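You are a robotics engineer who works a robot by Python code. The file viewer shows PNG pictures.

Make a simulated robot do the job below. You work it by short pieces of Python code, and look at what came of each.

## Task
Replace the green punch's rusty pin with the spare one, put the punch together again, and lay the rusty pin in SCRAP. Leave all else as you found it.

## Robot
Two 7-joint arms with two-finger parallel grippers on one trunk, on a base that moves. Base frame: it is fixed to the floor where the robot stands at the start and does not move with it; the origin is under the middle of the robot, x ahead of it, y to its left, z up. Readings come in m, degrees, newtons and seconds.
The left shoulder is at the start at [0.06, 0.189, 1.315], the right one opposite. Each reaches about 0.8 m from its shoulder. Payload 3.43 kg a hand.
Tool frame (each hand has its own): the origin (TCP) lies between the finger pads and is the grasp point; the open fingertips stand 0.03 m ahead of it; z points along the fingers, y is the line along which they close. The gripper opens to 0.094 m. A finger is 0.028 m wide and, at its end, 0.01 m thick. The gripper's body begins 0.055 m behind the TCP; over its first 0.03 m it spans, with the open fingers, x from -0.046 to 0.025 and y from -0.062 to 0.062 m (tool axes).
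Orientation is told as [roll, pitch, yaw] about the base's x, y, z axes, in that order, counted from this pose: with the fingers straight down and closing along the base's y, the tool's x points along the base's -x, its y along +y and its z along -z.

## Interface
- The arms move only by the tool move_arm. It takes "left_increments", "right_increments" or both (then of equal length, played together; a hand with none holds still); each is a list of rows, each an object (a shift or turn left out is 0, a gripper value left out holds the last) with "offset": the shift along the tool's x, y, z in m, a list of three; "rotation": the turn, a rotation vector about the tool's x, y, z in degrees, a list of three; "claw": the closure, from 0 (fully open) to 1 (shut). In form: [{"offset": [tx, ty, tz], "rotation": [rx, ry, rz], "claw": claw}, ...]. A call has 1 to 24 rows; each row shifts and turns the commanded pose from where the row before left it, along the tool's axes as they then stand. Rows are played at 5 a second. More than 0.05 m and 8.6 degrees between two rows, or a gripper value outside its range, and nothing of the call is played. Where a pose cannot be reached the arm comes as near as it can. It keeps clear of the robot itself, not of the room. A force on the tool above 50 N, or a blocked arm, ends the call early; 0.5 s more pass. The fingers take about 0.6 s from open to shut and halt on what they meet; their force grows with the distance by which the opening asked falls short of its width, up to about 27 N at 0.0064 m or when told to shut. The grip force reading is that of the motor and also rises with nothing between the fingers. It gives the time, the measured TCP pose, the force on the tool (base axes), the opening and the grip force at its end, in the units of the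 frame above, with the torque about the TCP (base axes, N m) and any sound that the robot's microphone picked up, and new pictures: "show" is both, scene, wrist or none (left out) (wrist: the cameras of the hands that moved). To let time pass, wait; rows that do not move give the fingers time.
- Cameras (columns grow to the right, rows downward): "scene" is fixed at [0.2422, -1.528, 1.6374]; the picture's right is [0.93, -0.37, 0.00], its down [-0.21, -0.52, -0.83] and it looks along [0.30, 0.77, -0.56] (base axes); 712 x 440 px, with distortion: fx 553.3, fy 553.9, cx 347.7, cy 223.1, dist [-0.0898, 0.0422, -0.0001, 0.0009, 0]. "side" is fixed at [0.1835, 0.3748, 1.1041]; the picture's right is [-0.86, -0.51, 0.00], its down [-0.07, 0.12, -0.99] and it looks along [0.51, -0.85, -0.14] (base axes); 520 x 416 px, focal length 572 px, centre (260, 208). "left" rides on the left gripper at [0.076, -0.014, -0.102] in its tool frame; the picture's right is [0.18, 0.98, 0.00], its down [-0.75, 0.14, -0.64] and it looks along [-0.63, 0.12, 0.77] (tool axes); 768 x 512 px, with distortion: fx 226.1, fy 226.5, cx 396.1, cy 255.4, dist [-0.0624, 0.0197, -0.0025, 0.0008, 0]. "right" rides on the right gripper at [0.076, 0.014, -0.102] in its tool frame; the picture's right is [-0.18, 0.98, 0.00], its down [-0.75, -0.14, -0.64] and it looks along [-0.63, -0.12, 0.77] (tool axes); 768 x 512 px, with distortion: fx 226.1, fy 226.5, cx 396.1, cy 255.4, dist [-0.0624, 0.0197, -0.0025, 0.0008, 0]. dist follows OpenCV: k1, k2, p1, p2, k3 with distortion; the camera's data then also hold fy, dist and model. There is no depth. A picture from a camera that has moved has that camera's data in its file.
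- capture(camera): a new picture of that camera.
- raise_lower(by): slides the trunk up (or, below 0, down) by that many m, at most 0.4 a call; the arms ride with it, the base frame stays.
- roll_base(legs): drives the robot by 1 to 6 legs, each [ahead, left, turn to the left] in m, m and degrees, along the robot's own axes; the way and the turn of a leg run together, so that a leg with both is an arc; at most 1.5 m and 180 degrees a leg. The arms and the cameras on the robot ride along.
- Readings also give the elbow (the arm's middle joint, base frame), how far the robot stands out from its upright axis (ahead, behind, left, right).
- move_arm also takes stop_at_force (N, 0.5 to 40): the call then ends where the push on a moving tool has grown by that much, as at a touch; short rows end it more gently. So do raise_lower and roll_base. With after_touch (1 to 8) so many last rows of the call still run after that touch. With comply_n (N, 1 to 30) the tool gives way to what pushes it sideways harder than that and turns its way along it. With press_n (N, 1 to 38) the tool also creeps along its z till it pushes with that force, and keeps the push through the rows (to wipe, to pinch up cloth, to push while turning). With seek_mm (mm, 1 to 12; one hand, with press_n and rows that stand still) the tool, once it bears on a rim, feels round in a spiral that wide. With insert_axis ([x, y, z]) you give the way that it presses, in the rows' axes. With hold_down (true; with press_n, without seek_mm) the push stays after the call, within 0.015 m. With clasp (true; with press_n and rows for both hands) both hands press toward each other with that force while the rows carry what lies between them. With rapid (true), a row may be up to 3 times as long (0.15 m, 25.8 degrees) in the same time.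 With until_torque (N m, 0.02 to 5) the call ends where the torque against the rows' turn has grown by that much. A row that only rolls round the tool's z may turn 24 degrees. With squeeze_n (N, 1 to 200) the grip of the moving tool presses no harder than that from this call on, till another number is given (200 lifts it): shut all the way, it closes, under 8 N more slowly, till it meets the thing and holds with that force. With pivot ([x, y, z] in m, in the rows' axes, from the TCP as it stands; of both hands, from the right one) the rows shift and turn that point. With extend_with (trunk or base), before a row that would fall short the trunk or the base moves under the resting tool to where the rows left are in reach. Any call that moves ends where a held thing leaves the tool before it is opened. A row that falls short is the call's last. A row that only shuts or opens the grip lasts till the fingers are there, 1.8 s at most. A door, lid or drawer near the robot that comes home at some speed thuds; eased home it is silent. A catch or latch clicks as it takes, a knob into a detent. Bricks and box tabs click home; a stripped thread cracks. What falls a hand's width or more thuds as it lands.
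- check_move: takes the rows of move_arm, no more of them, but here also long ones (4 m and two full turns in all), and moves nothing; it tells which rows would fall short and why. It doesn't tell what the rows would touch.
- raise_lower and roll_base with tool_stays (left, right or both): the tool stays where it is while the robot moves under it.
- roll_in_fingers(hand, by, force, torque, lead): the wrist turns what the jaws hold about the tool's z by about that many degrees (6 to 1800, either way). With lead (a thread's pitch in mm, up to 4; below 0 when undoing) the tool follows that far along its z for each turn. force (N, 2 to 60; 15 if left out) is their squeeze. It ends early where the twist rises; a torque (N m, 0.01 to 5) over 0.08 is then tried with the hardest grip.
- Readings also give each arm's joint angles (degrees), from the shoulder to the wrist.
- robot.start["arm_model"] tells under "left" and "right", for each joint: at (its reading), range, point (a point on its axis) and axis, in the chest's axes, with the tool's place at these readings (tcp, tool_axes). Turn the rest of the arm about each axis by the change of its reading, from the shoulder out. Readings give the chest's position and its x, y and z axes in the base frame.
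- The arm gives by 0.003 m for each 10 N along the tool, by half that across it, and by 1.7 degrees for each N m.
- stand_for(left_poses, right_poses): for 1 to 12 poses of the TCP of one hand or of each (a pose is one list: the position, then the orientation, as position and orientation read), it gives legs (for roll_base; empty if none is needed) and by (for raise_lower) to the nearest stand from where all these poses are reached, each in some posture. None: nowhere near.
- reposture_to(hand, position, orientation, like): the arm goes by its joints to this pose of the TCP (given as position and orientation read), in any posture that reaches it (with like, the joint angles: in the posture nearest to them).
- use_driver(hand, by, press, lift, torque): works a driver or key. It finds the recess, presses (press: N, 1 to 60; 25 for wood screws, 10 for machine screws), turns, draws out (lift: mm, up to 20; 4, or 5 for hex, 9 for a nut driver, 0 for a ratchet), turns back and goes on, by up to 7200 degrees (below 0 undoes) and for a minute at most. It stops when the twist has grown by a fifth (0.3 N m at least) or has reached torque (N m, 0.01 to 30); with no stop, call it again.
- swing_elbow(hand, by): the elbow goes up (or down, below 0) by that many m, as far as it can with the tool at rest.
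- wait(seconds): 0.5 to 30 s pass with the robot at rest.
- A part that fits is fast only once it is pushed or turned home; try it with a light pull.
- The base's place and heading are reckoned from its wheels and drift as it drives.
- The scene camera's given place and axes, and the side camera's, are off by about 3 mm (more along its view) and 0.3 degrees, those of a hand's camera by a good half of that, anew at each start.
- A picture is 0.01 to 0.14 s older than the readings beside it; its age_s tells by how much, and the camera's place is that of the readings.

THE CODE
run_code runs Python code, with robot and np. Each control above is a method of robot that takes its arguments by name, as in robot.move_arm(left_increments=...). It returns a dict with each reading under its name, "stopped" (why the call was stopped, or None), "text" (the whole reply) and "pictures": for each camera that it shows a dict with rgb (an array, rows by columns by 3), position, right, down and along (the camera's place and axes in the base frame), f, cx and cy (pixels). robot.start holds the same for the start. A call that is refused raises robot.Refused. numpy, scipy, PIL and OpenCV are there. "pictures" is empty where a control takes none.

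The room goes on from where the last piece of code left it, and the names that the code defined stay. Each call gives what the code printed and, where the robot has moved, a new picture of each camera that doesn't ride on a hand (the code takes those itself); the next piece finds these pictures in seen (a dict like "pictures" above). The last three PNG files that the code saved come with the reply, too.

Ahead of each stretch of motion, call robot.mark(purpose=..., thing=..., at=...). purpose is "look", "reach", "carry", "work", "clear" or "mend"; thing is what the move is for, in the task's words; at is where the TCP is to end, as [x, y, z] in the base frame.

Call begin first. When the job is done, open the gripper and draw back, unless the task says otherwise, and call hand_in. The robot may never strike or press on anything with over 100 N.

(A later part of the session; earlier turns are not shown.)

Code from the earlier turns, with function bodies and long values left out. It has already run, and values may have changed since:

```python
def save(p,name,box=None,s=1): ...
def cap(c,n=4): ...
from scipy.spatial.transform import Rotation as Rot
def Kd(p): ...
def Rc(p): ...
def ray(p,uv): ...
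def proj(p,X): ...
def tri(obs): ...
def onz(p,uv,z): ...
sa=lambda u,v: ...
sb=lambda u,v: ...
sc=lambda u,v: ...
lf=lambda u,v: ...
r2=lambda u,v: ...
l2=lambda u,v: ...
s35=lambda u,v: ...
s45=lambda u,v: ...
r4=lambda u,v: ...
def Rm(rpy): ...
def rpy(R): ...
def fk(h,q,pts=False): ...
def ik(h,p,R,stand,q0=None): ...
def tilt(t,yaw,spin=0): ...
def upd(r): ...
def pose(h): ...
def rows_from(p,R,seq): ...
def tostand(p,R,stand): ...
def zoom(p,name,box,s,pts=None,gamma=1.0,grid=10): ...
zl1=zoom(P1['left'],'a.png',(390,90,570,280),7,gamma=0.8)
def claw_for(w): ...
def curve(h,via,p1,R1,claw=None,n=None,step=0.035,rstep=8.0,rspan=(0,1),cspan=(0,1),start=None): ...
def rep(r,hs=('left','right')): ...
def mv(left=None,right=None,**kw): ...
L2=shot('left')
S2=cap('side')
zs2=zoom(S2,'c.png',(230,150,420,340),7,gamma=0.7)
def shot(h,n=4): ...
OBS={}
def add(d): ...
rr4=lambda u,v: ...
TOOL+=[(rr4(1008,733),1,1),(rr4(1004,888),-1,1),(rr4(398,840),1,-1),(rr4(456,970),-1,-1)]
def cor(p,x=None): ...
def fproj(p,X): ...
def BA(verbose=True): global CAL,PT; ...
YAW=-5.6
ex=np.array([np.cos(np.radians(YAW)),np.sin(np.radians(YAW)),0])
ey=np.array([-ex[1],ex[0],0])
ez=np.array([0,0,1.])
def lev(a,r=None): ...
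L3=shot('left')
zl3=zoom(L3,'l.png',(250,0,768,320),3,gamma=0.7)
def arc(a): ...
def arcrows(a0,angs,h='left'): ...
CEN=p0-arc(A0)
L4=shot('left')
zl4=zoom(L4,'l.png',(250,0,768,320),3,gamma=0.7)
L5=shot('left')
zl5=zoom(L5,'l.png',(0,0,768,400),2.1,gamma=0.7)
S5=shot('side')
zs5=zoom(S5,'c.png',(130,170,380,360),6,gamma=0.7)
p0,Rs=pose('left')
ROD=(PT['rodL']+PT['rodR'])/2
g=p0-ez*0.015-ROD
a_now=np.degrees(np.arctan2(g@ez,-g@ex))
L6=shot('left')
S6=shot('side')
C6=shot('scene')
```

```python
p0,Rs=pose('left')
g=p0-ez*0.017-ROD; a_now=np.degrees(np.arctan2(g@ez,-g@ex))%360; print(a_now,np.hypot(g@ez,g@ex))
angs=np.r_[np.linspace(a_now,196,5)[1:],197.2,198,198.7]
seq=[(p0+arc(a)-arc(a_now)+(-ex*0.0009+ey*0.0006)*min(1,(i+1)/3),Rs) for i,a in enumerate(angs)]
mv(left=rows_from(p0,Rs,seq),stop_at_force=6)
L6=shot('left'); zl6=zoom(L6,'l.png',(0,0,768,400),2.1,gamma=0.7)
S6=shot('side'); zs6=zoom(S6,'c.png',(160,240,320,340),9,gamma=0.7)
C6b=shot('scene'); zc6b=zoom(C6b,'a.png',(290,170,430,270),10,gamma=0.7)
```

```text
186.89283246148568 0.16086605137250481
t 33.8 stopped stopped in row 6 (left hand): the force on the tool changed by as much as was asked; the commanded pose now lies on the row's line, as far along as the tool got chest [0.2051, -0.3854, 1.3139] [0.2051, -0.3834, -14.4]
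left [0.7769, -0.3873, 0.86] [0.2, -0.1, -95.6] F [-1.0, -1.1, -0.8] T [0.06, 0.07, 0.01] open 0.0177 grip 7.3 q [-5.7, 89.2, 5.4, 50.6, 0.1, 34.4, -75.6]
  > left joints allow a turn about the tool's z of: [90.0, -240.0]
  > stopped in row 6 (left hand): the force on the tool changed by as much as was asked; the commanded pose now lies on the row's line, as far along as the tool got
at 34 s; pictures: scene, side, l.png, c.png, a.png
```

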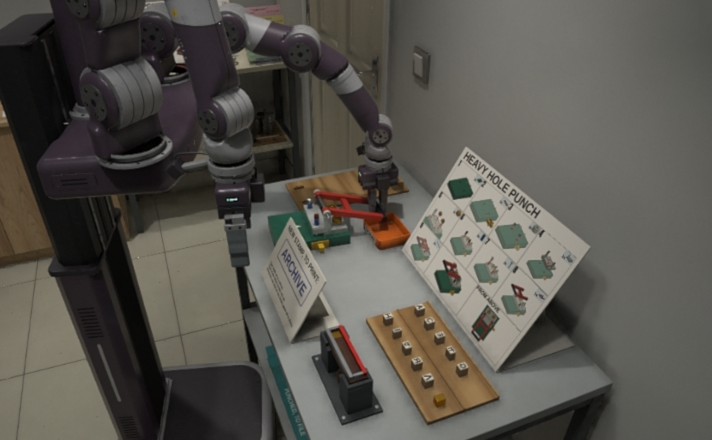

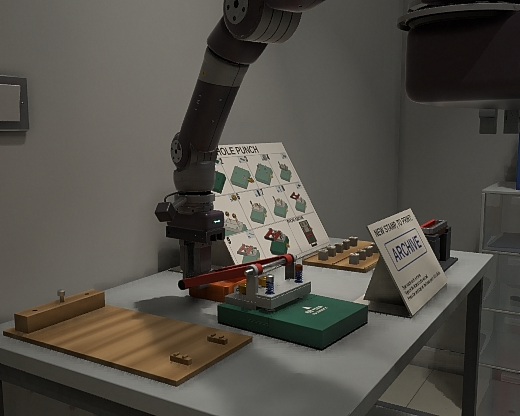

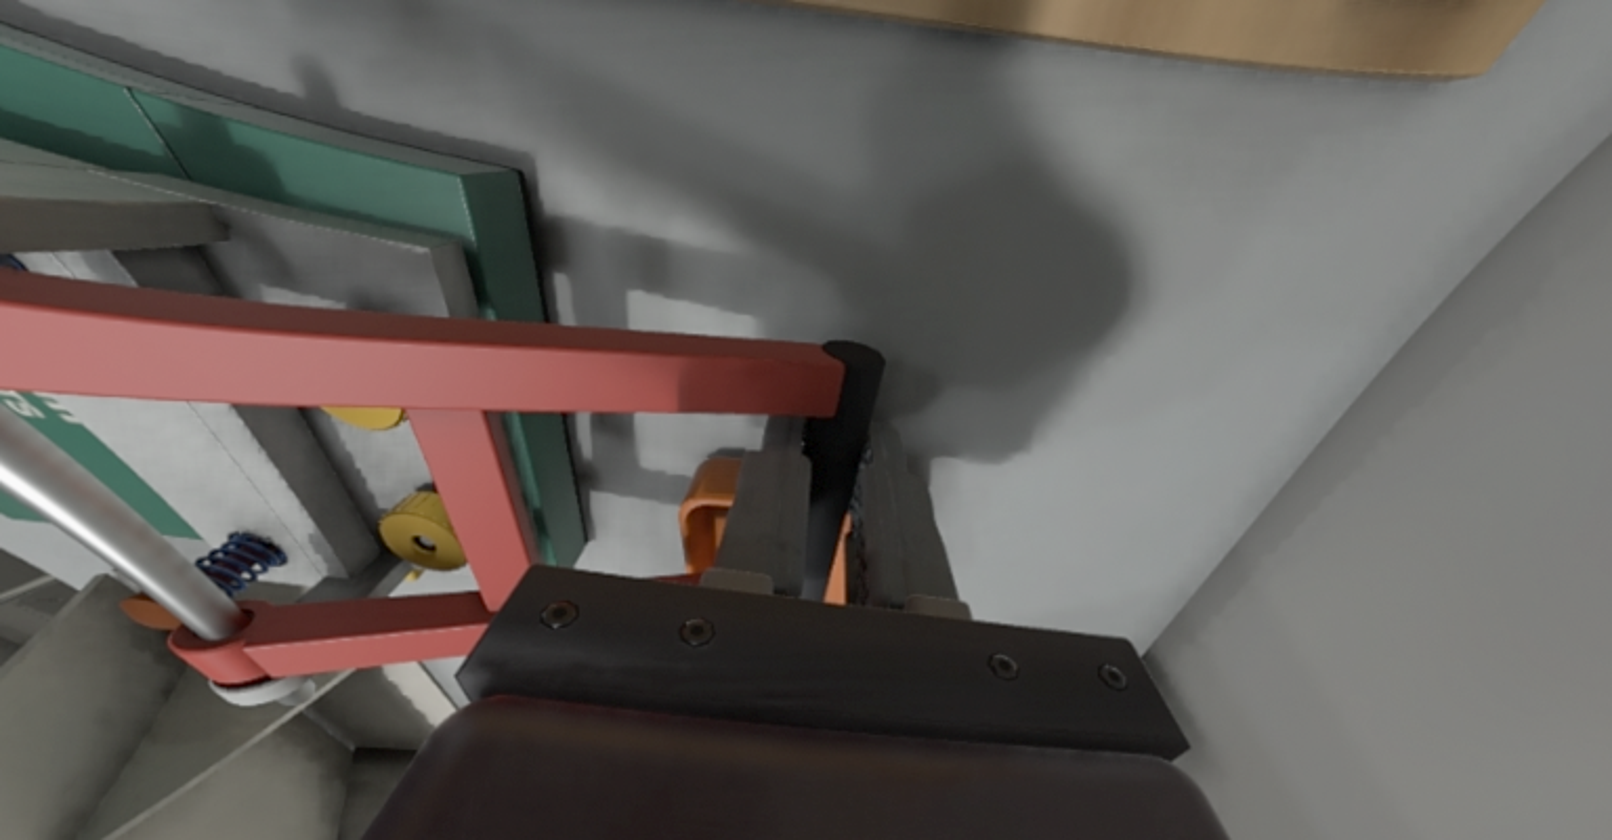

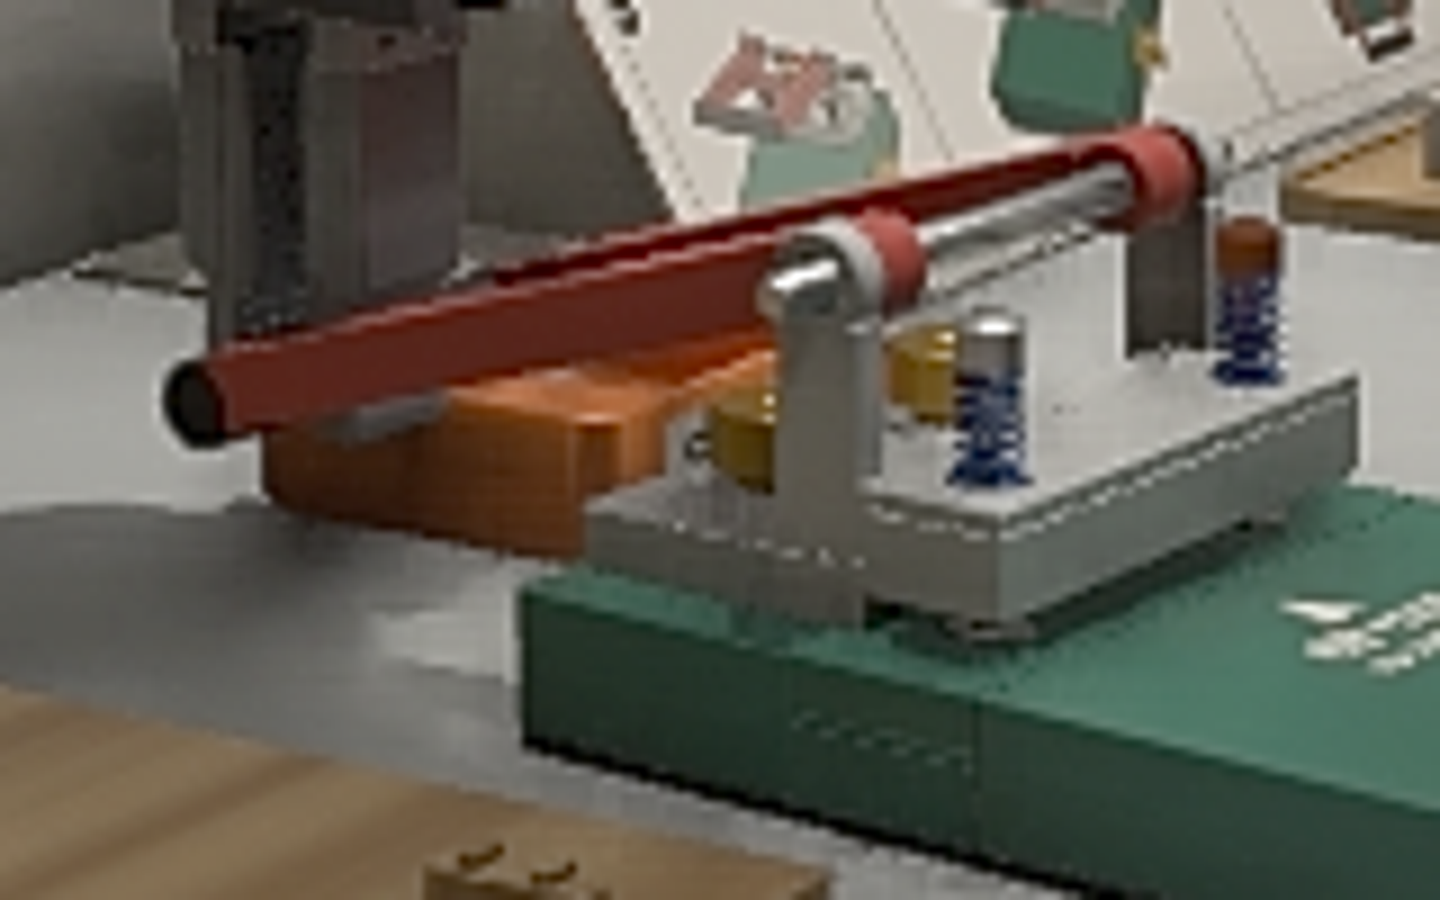

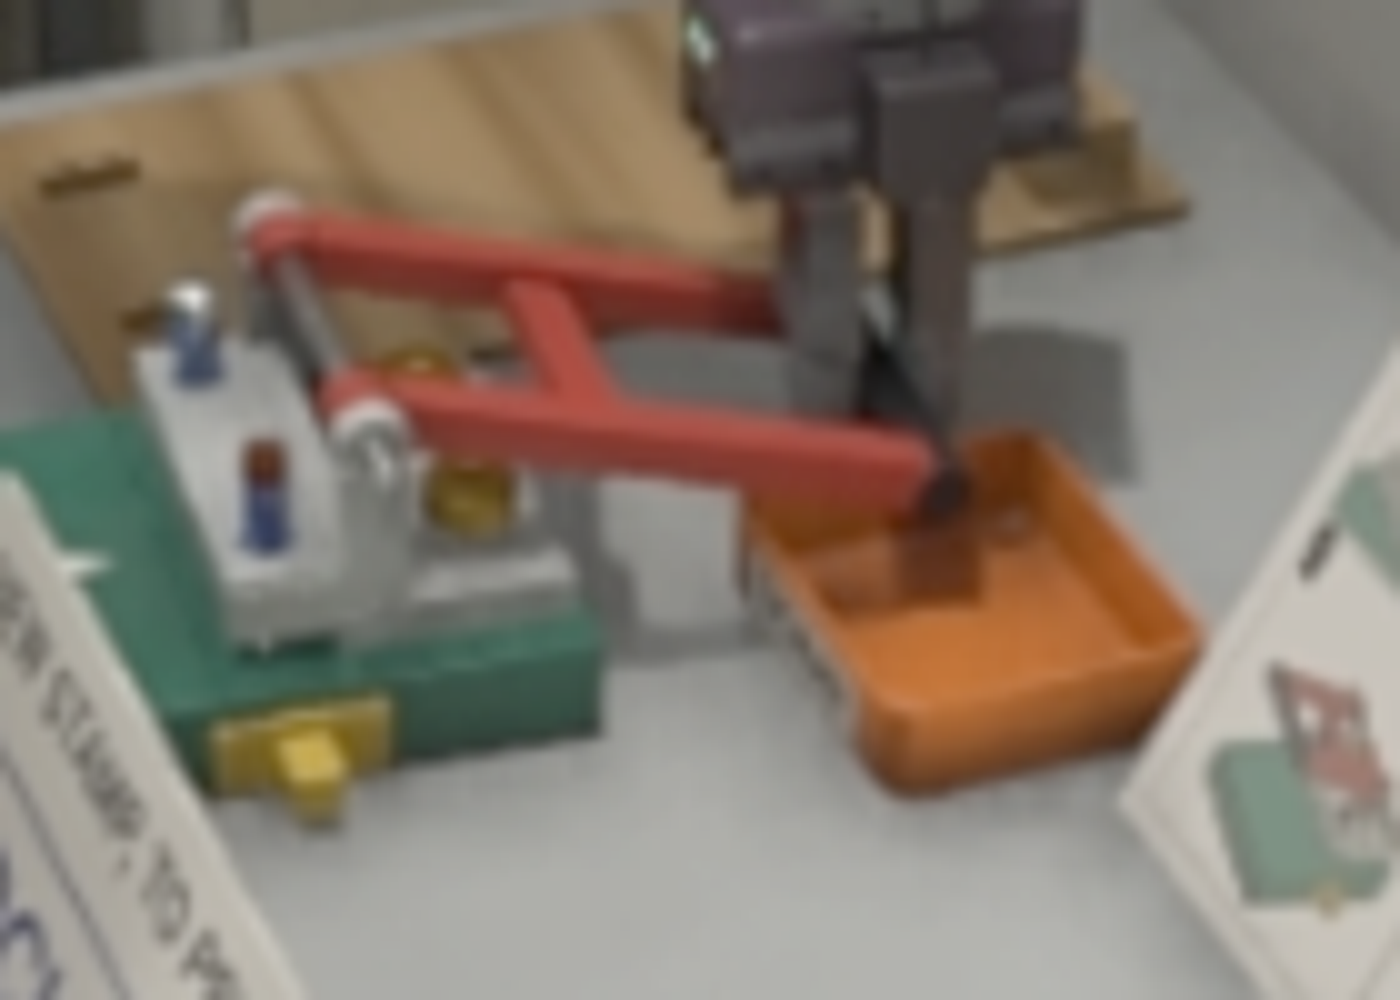

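```python
LEVBACK=pose('left')
robot.mark(purpose='clear',thing="green punch's lever",at=LEVBACK[0].tolist())
mv(left=[{'claw':claw_for(0.032)}])
TL=22
Rsp=tilt(TL,0)
spare_top=np.array([0.899,-0.199,0.851])
def tcp_for(pt,R,loc): return np.array(pt)-R@np.array(loc)
pre=tcp_for(spare_top+[0,0,0.03],Rsp,[-0.005,0,0.022])
rows=curve('left',[LEVBACK[0]+[0,0,0.085],pre+[-0.03,-0.05,0.045]],pre,Rsp,rspan=(0.18,0.97))
print(len(rows),robot.check_move(left_increments=rows)['text'])
robot.mark(purpose='reach',thing="spare pin",at=pre.tolist())
mv(left=rows); print(pre)
L7=shot('left'); zl7=zoom(L7,'l.png',(200,60,600,320),4,gamma=0.7)
S7=shot('side'); zs7=zoom(S7,'c.png',(0,220,330,370),5,gamma=0.7)
```

```text
t 34.5 stopped None chest [0.2054, -0.3854, 1.3139] [0.2052, -0.3834, -14.4]
left [0.7797, -0.3875, 0.8597] [0.2, 0.0, -95.6] F [0.1, 0.7, -0.4] T [0.02, 0.0, 0.01] open 0.0315 grip 0.0 q [-5.8, 89.5, 5.2, 50.3, 0.0, 34.8, -75.5]
  > left_mean force: [-0.56, 0.22, 0.2]
  > right_mean force: [0.22, -0.21, -0.15]
  > left joints allow a turn about the tool's z of: [90.0, -240.0]
18 every row is in reach
t 39.0 stopped None chest [0.2067, -0.3844, 1.3145] [0.2051, -0.3834, -14.4]
left [0.8841, -0.1999, 0.8998] [0.1, -21.8, -0.1] F [0.8, 0.1, 0.7] T [-0.02, -0.02, -0.03] open 0.0315 grip 0.0 q [16.2, 83.7, 6.8, 55.2, 3.0, 12.3, -4.9]
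  > left joints allow a turn about the tool's z of: [160.0, -180.0]
[ 0.8861 -0.199   0.8995]
at 39 s; pictures: scene, side, l.png, c.png
```

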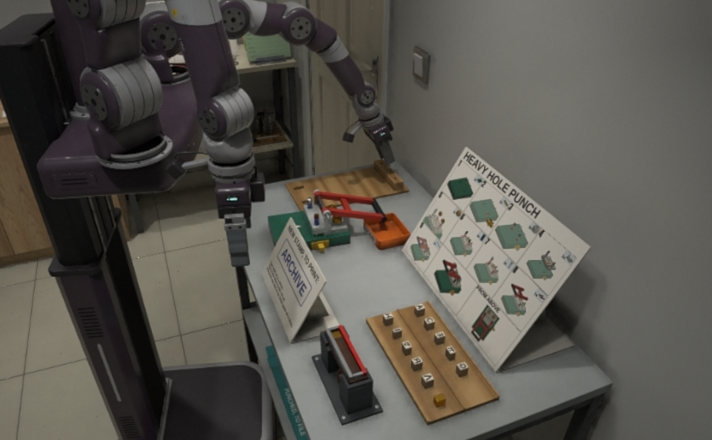

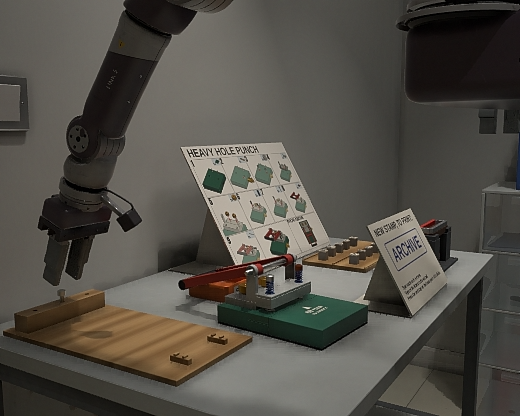

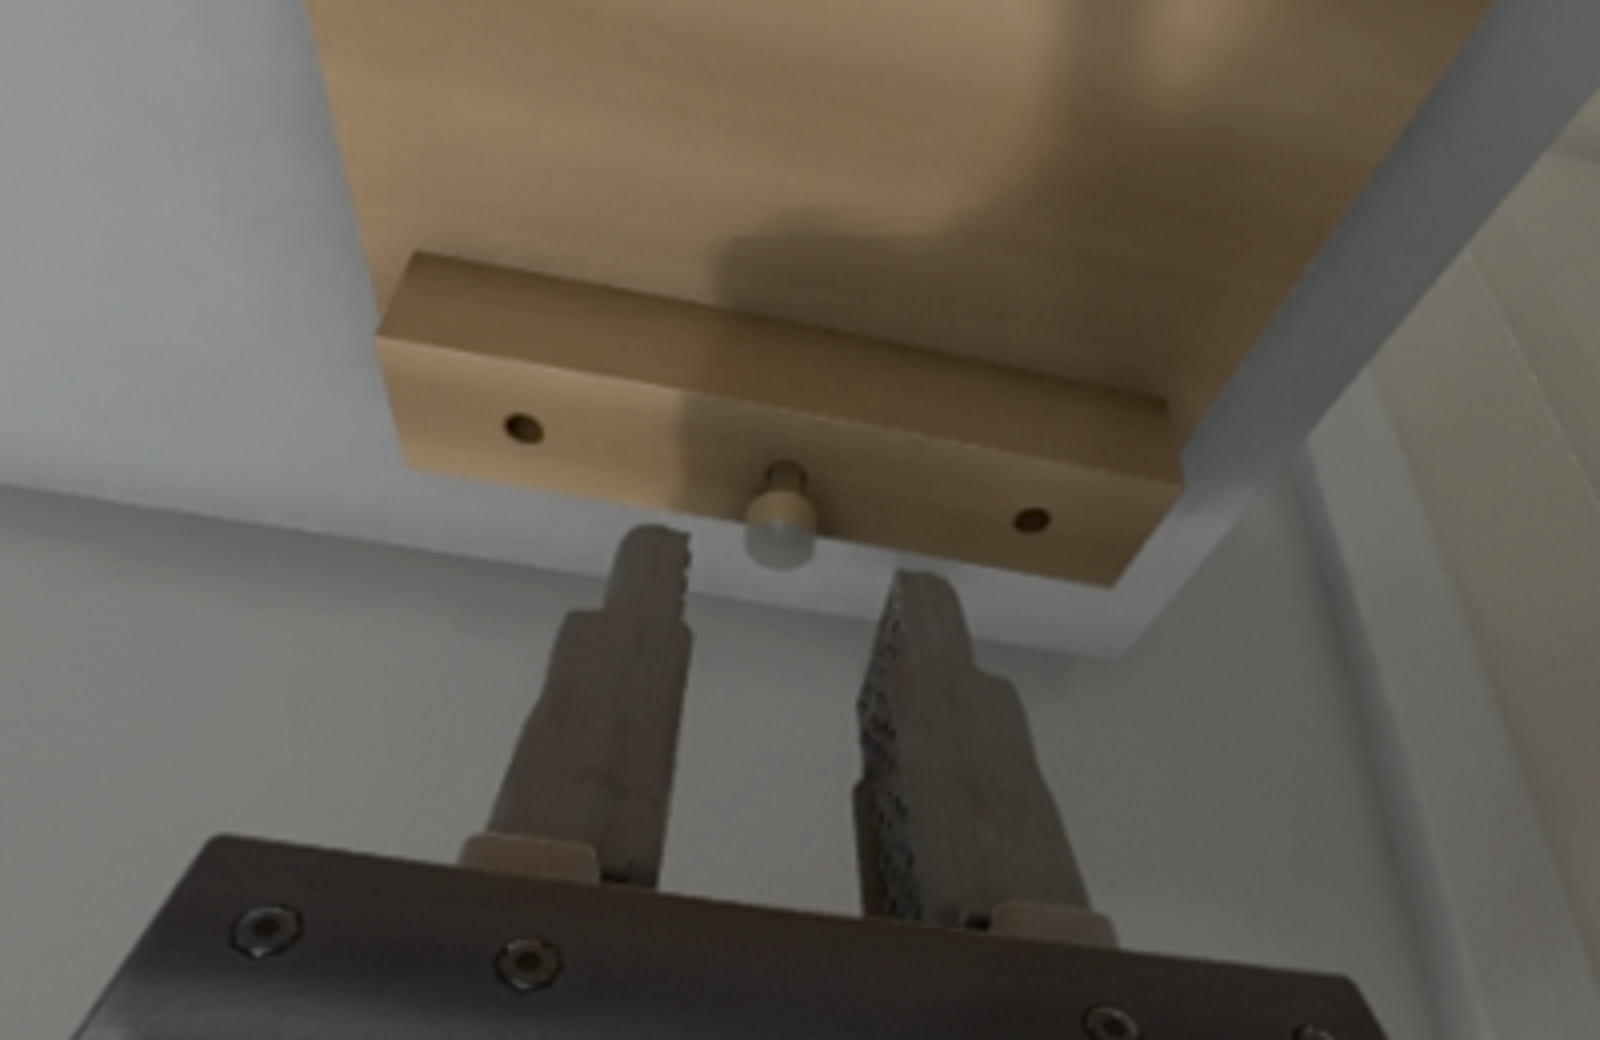

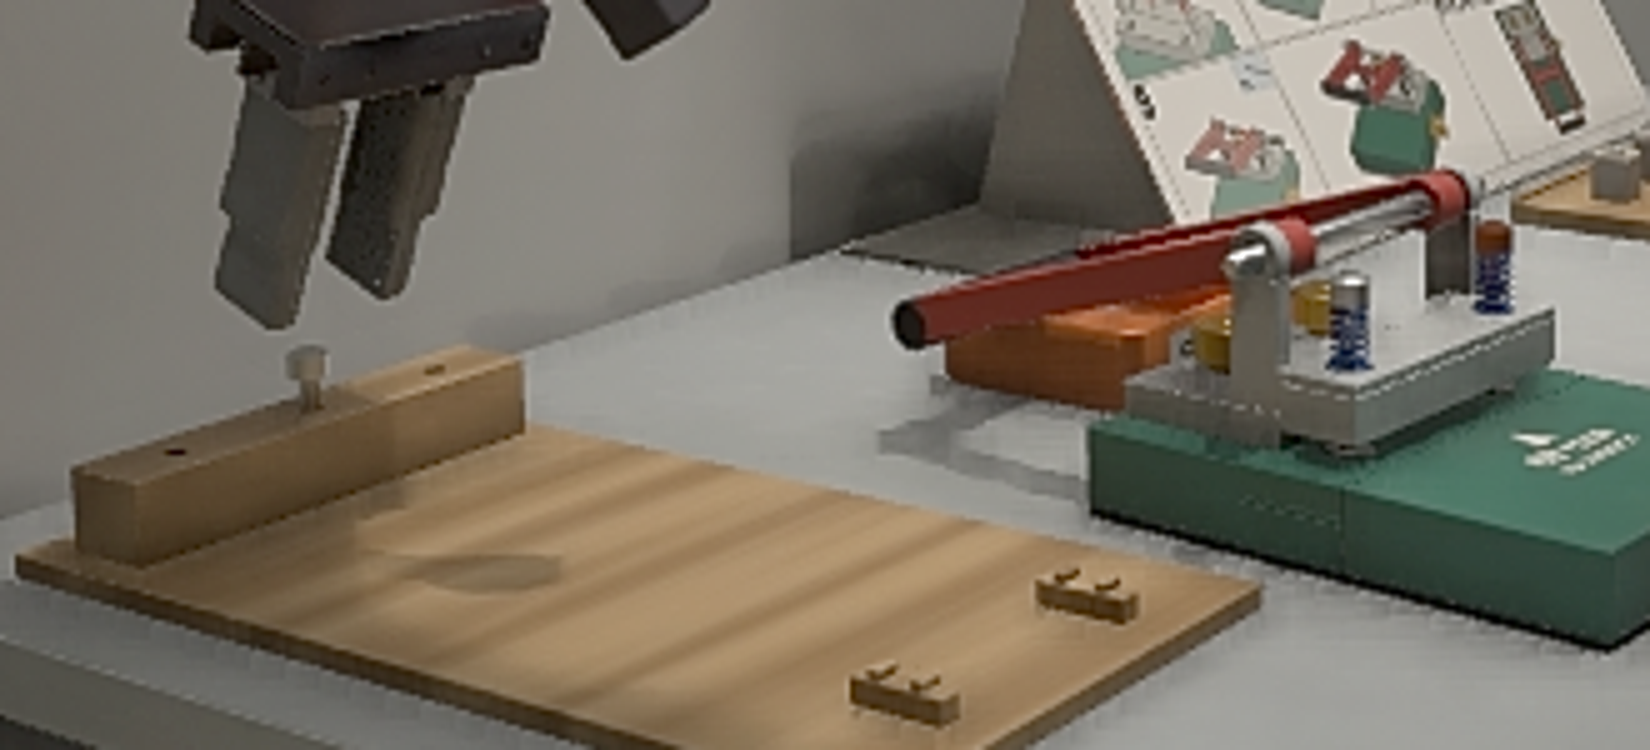

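```python
Rru=tilt(0,YAW)
preR=tcp_for(PT['rust']+[0,0,0.025],Rru,[-0.005,0,0.03])
rows=curve('right',[[0.54,-0.60,1.10],preR+[0,0,0.11]],preR,Rru,claw=claw_for(0.026),step=0.04)
print(len(rows),robot.check_move(right_increments=rows)['text'])
robot.mark(purpose='reach',thing="rusty pin",at=preR.tolist())
mv(right=rows); print(preR)
R8=shot('right'); zr8=zoom(R8,'r.png',(280,80,640,320),4.5,gamma=0.7)
S8=shot('side'); zs8=zoom(S8,'c.png',(210,210,380,360),9,gamma=0.7)
L8=shot('left'); zl8=zoom(L8,'l.png',(340,150,450,250),12,gamma=0.6)
print(pose('left')[0])
```

```text
16 every row is in reach
t 43.3 stopped None chest [0.2081, -0.3824, 1.3146] [0.2051, -0.3834, -14.4]
right [0.5945, -0.4195, 0.9384] [-0.1, 0.2, -5.7] F [0.1, 0.0, 0.2] T [0.01, -0.01, 0.01] open 0.0276 grip 0.1 q [-37.5, 55.6, 27.0, 79.5, -0.1, 17.9, 29.0]
  > right joints allow a turn about the tool's z of: [140.0, -200.0]
[ 0.5922 -0.42    0.9362]
[ 0.8839 -0.1986  0.9004]
at 43 s; pictures: scene, side, r.png, c.png, l.png
```

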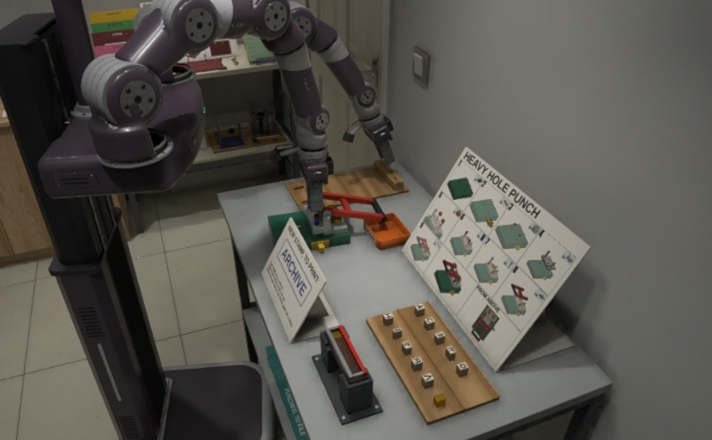

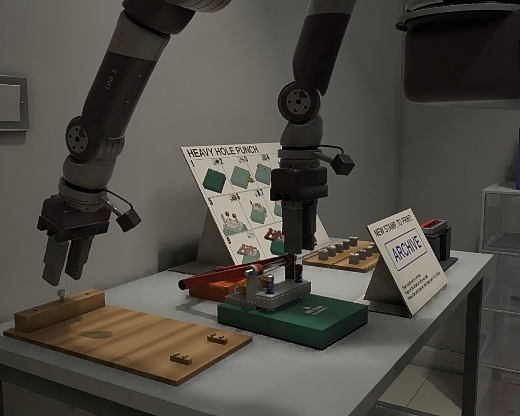

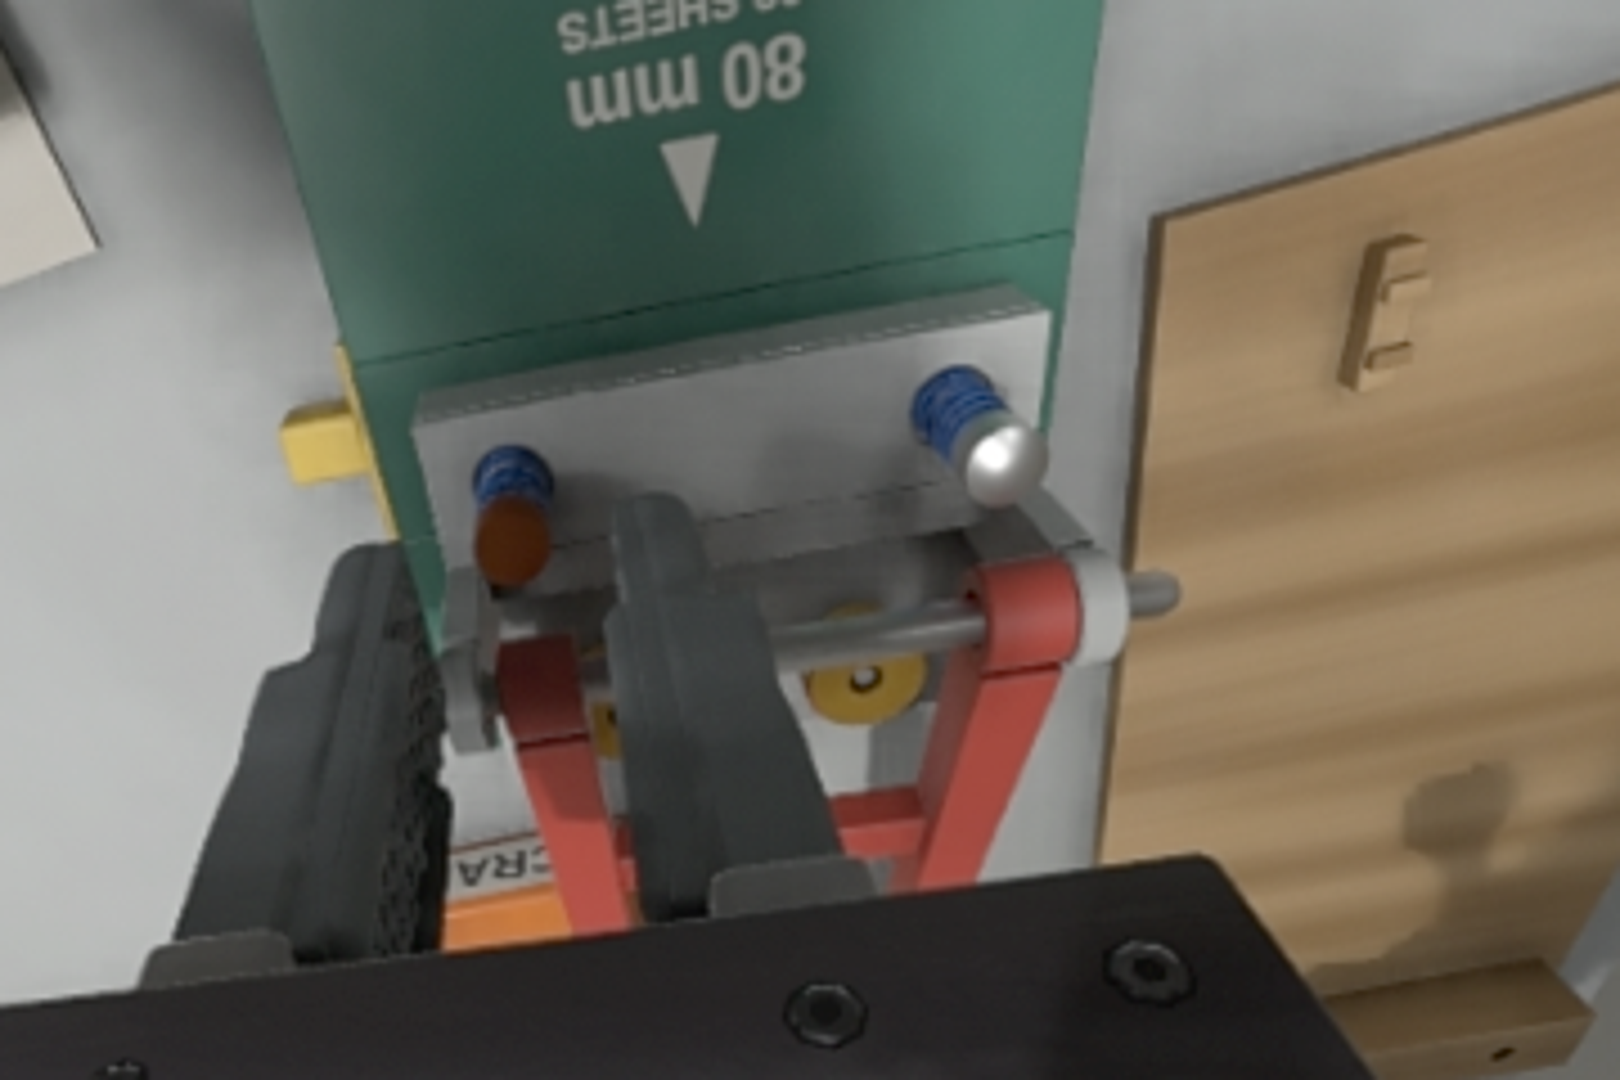

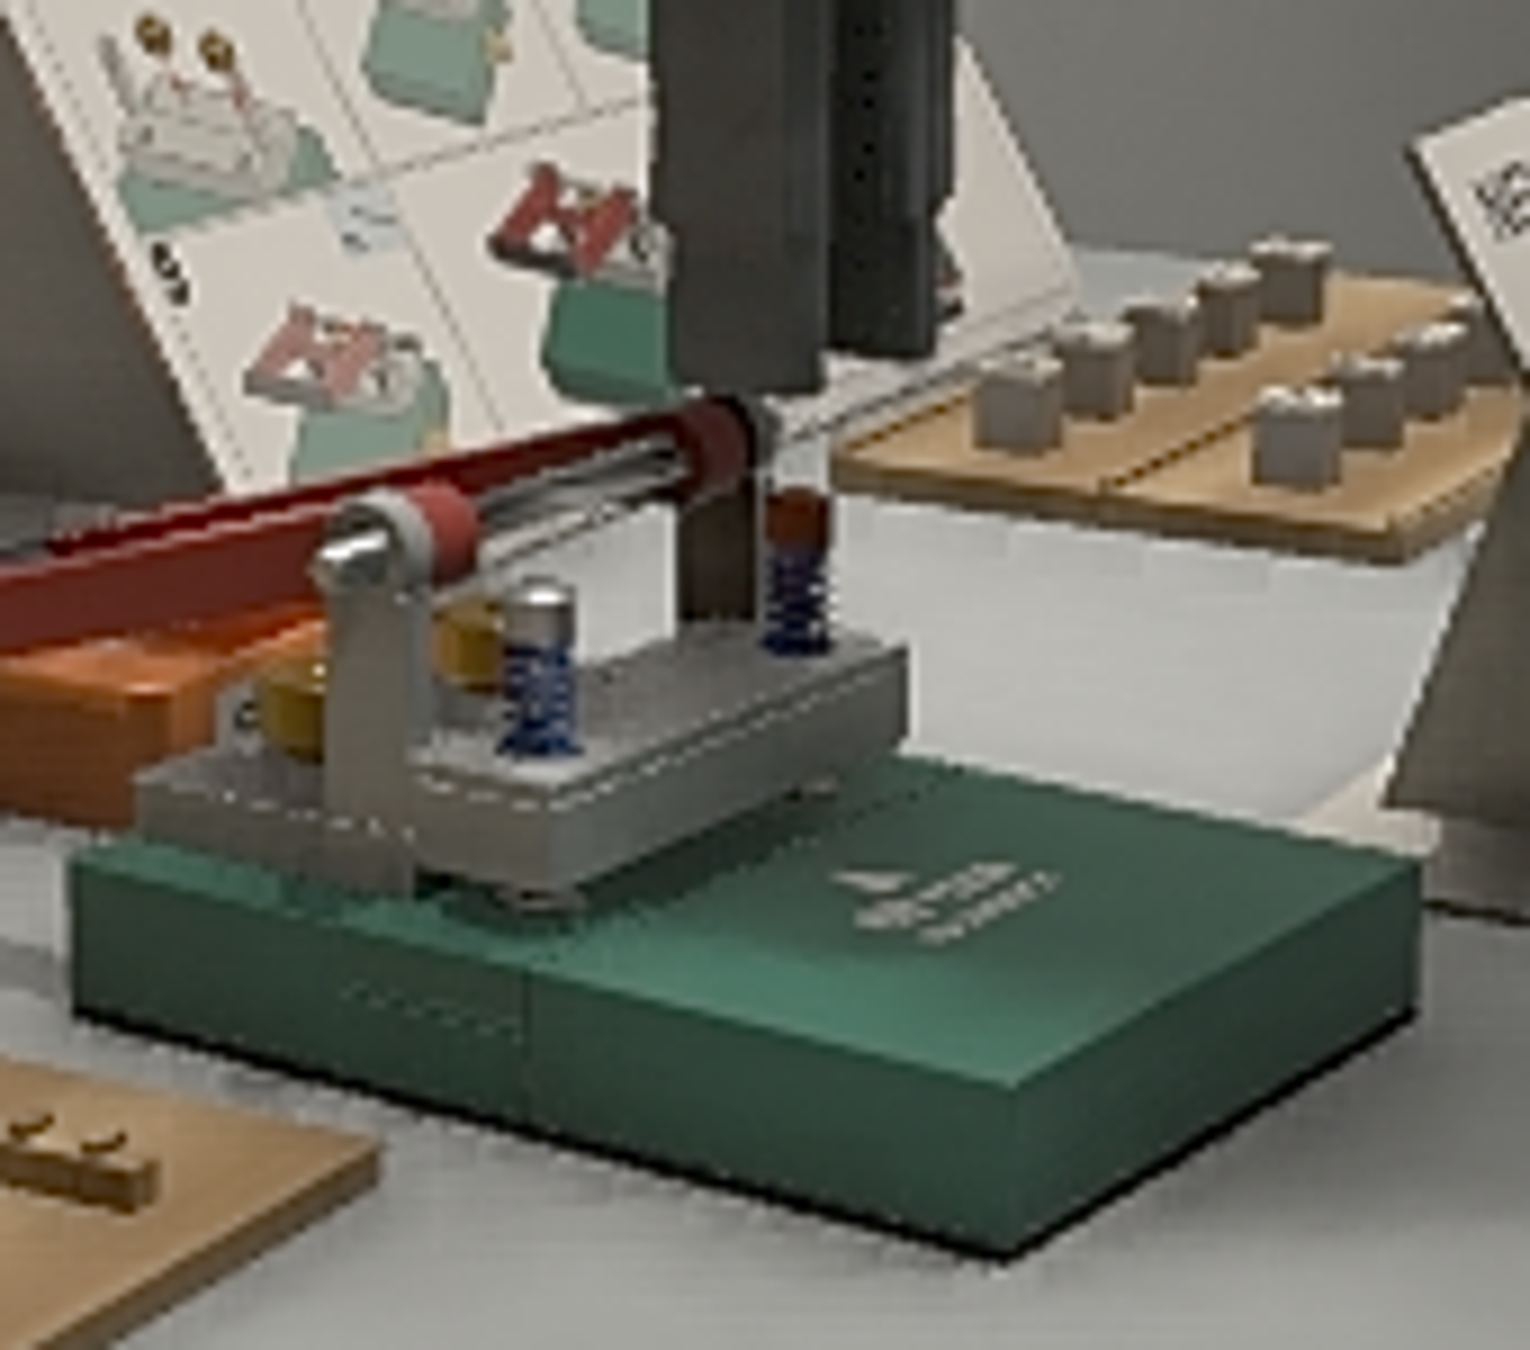

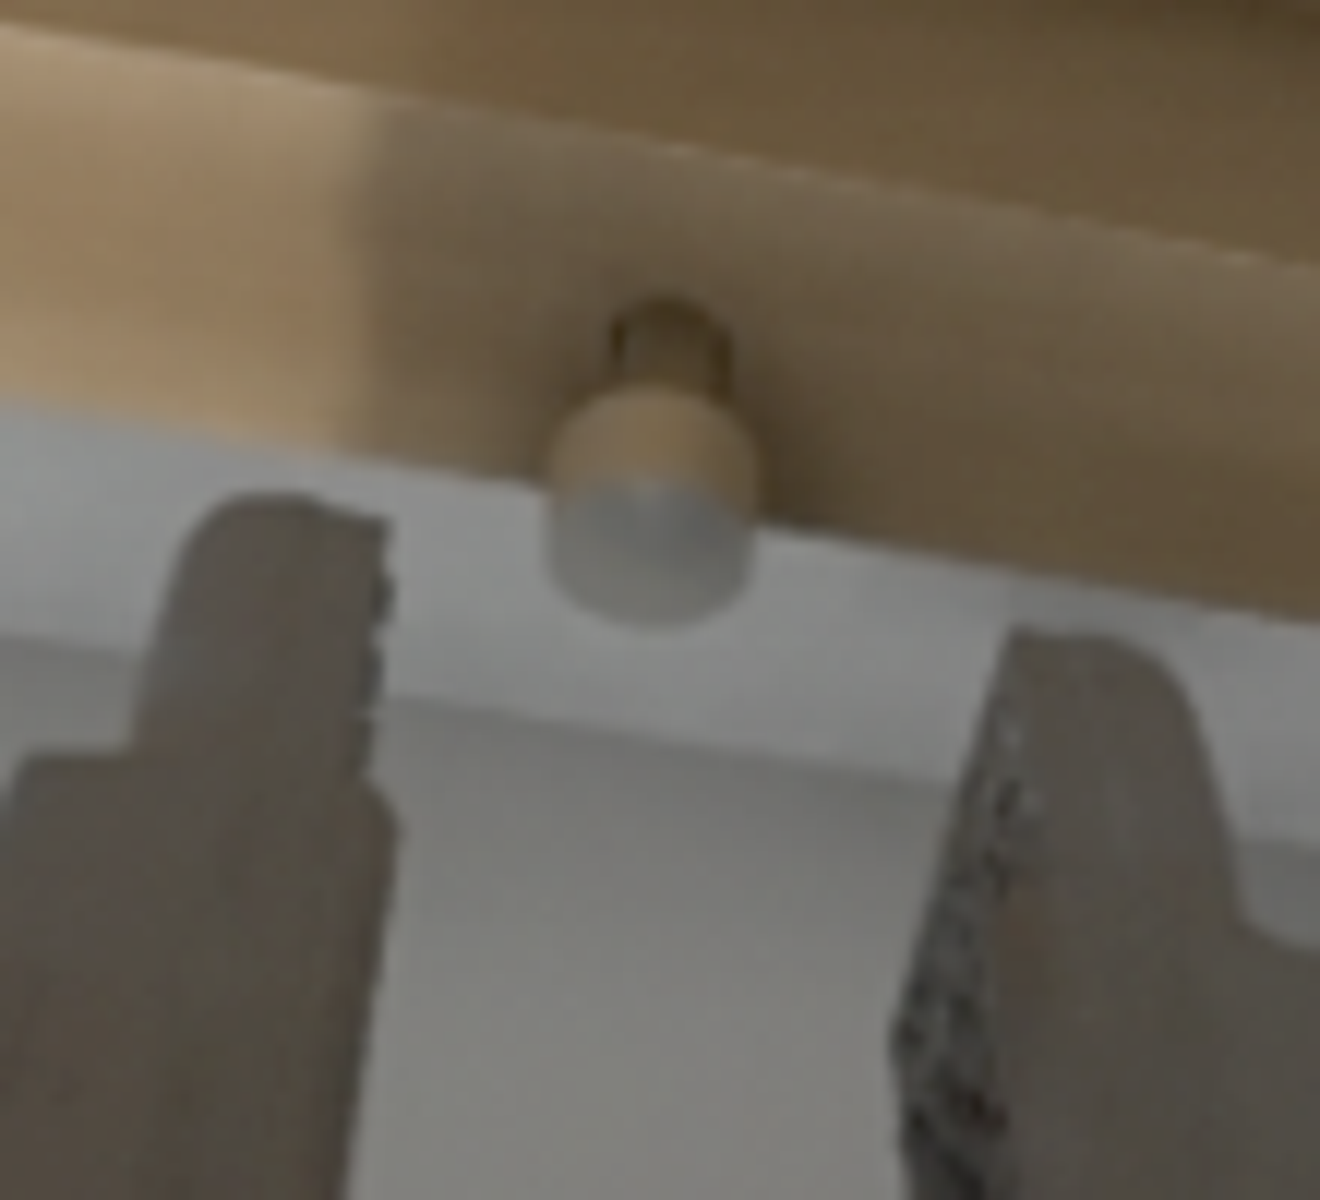

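```python
def withhand(p,q):
    p=dict(p); p.update(tp=q['tp'],tR=q['tR'],open=q['open']); return p
a=withhand(S7,L7);b=withhand(S8,R8);c=withhand(S2,L2)
TOOL+=[((a,zs7(327,260)[1]),-1,-1),((a,zs7(382,300)[1]),1,-1),((b,zs8(895,358)[1]),1,-1),((b,zs8(826,388)[1]),1,1),((c,zs2(802,507)[1]),1,1),((c,zs2(861,492)[1]),-1,1),((c,zs2(1037,528)[1]),1,-1),
(zl8(390,521),1,-1),(zl8(1010,628),1,1),(zl8(890,1040),-1,1),(zr8(613,503),1,1),(zr8(403,541),1,-1)]
add({'arrow':[zr8(696,230)],'boardFR':[zr8(1163,219)],'rodL':[zr8(1181,590)],'holeR':[zr8(1503,1054),zl7(524,428)],'holeL':[zl7(1031,520)],'rust':[zr8(513,552)],'pinL':[zr8(1008,468)],'spare':[zl8(650,572)],
'frFL':[zr8(1050,311),zs8(551,798),zl3(916,492),zl4(765,424)],'frFR':[zr8(414,427),zs8(908,646),zl1(440,222)],
'rackFR':[zl7(377,333),zs7(524,358),sc(1342,303)],'rackFL':[zl7(1183,487),zs7(136,483),sc(1162,97)],'rackBL':[zl7(1114,588),zs7(72,469)],'rackBR':[zl7(407,466),sc(1427,290)]})
OBS['holeR']=[o for o in OBS['holeR'] if o[0] is not R8]; OBS['holeL'].append(zr8(1503,1054))
BA()
```

```text
rodL [ 0.6309 -0.3167  0.8894] [1.2 0.6 1.  1.5 0.6 1.6 1.6 0.9 0.9]
rodR [ 0.618  -0.4521  0.8888] [0.6 0.1 0.8 0.5 0.5 0.2 0.8]
baseFLtop [ 0.4984 -0.3021  0.8283] [0.6 0.3 0.6 0.3 0.2 0.8 0.5 0.1]
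baseFRtop [ 0.4852 -0.4396  0.828 ] [0.3 1.  0.8 0.6 0.3 0.4]
baseBLtop [ 0.686  -0.3202  0.8289] [0.  1.1 0.3 0.9 0.7 0.6 0.4]
baseFLbot [ 0.4988 -0.3028  0.8005] [0.6 0.7]
gripL [ 0.4725 -0.3219  0.9189] [0.9 1.1 0.8 0.5 0.6]
gripR [ 0.4629 -0.4163  0.9186] [0.4 1.6 0.4 0.8 1.1]
spare [ 0.9002 -0.2     0.8515] [0.2 0.3 1.5 1.8 0.7]
holeL [ 0.899  -0.1501  0.8332] [0.3 0.2 0.6 0.3 0.4 0.3]
holeR [ 0.8986 -0.2498  0.8328] [0.2 0.2 0.3 0.2]
boardFL [ 0.5995 -0.1152  0.8065] [0. 0. 0.]
boardFR [ 0.5995 -0.2829  0.8063] [0.4 0.5 0.4 1.2 1.2 1.5]
baseBRtop [ 0.673  -0.458   0.8283] [0.3 0.1 0.2 0.2]
trayFL [ 0.7317 -0.4102  0.8305] [0.3 1.4 1.  0.3]
trayBL [ 0.8141 -0.4102  0.8291] [0.6 0.2 0.3 0.4 0.5]
arrow [ 0.5695 -0.3788  0.829 ] [0.6 0.5 0.2]
trayBR [ 0.8144 -0.5135  0.8294] [0.3 0.6]
trayFR [ 0.7376 -0.5175  0.8224] [0.5 2.3 1.2]
xbLB [ 0.5702 -0.3456  0.9047] [0.4 0.5 0.7 0.3 0.4]
xbRB [ 0.5647 -0.4118  0.905 ] [0.1 0.2 0.6 0.7 0.8]
xbLF [ 0.5552 -0.344   0.9084] [0.6 0.3 0.4 1.2 0.5]
xbRF [ 0.5493 -0.4101  0.9083] [0.2 0.5 0.7 0.7 0.4]
rust [ 0.5972 -0.4216  0.8814] [1.2 1.1 0.4]
pinL [ 0.604  -0.3415  0.883 ] [0.8 0.3 1.6]
frFL [ 0.5924 -0.3248  0.8532] [0.5 0.2 0.6 2.3]
frFR [ 0.5823 -0.4369  0.8526] [0.6 0.5 1. ]
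rackFR [ 0.8833 -0.2738  0.8325] [0.2 0.4 0.5]
rackFL [ 0.8845 -0.1258  0.8328] [0.3 0.5 0.3]
rackBL [ 0.9136 -0.125   0.8329] [0.1 0.1]
rackBR [ 0.9148 -0.2749  0.8309] [0.1 0.4]
[[-0.5  0.2 -1.6 -1.  -1.5  0.  -0.7 -0.5  0.3  0.4  0.2  0.4  2.1 -0.1  0.2  0.7  0.8  0.4  1.1  1.  -0.6 -1.3]
 [-1.6 -1.4  0.9  0.9  1.7 -1.7 -0.8 -1.1 -0.9 -0.3 -0.6 -0.3 -0.5 -0.6 -0.6 -1.  -0.1 -0.6 -0.5 -0.3  2.2  2. ]]
[[ 1.43  0.04  2.11  0.14  0.03  0.12]
 [-2.67 -0.1  -4.13 -0.22 -0.21  0.16]
 [-0.3   0.39 -0.18  0.07  0.19  0.08]
 [-0.94  1.13  2.48  0.    0.04  0.04]] [ 1.13  1.7   0.13 -0.47 -0.26  0.91]
at 43 s; pictures: none, as the robot has not moved
```

```python
def circ(c,r,n=24,ax=None):
    t=np.linspace(0,2*np.pi,n,endpoint=False); Q=np.c_[r*np.cos(t),r*np.sin(t),0*t]
    if ax is not None: Q=Q@Rot.align_vectors([ax],[[0,0,1]])[0].as_matrix().T
    return np.array(c)+Q
def pinmodel(top,zb,rb):
    x,y,z=top; return np.vstack([circ([x,y,z-0.002],0.0057),circ([x,y,z-0.009],0.0057),circ([x,y,zb],rb),[top]])
q=cor(R8)
z1=zoom(q,'a.png',(360,160,440,230),16,pinmodel([0.5965,-0.4215,0.8828],0.8535,0.007),gamma=0.55)
z2=zoom(cor(L8),'b.png',(365,160,425,215),20,pinmodel([0.8988,-0.200,0.852],0.833,0.0035),gamma=0.55)
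z3=zoom(cor(S8),'c.png',(255,250,325,310),20,np.vstack([pinmodel([0.5965,-0.4215,0.8828],0.8535,0.007),pinmodel([0.6043,-0.3419,0.8828],0.8535,0.007)]),gamma=0.6)
```

```text
at 43 s; pictures: a.png, b.png, c.png
```

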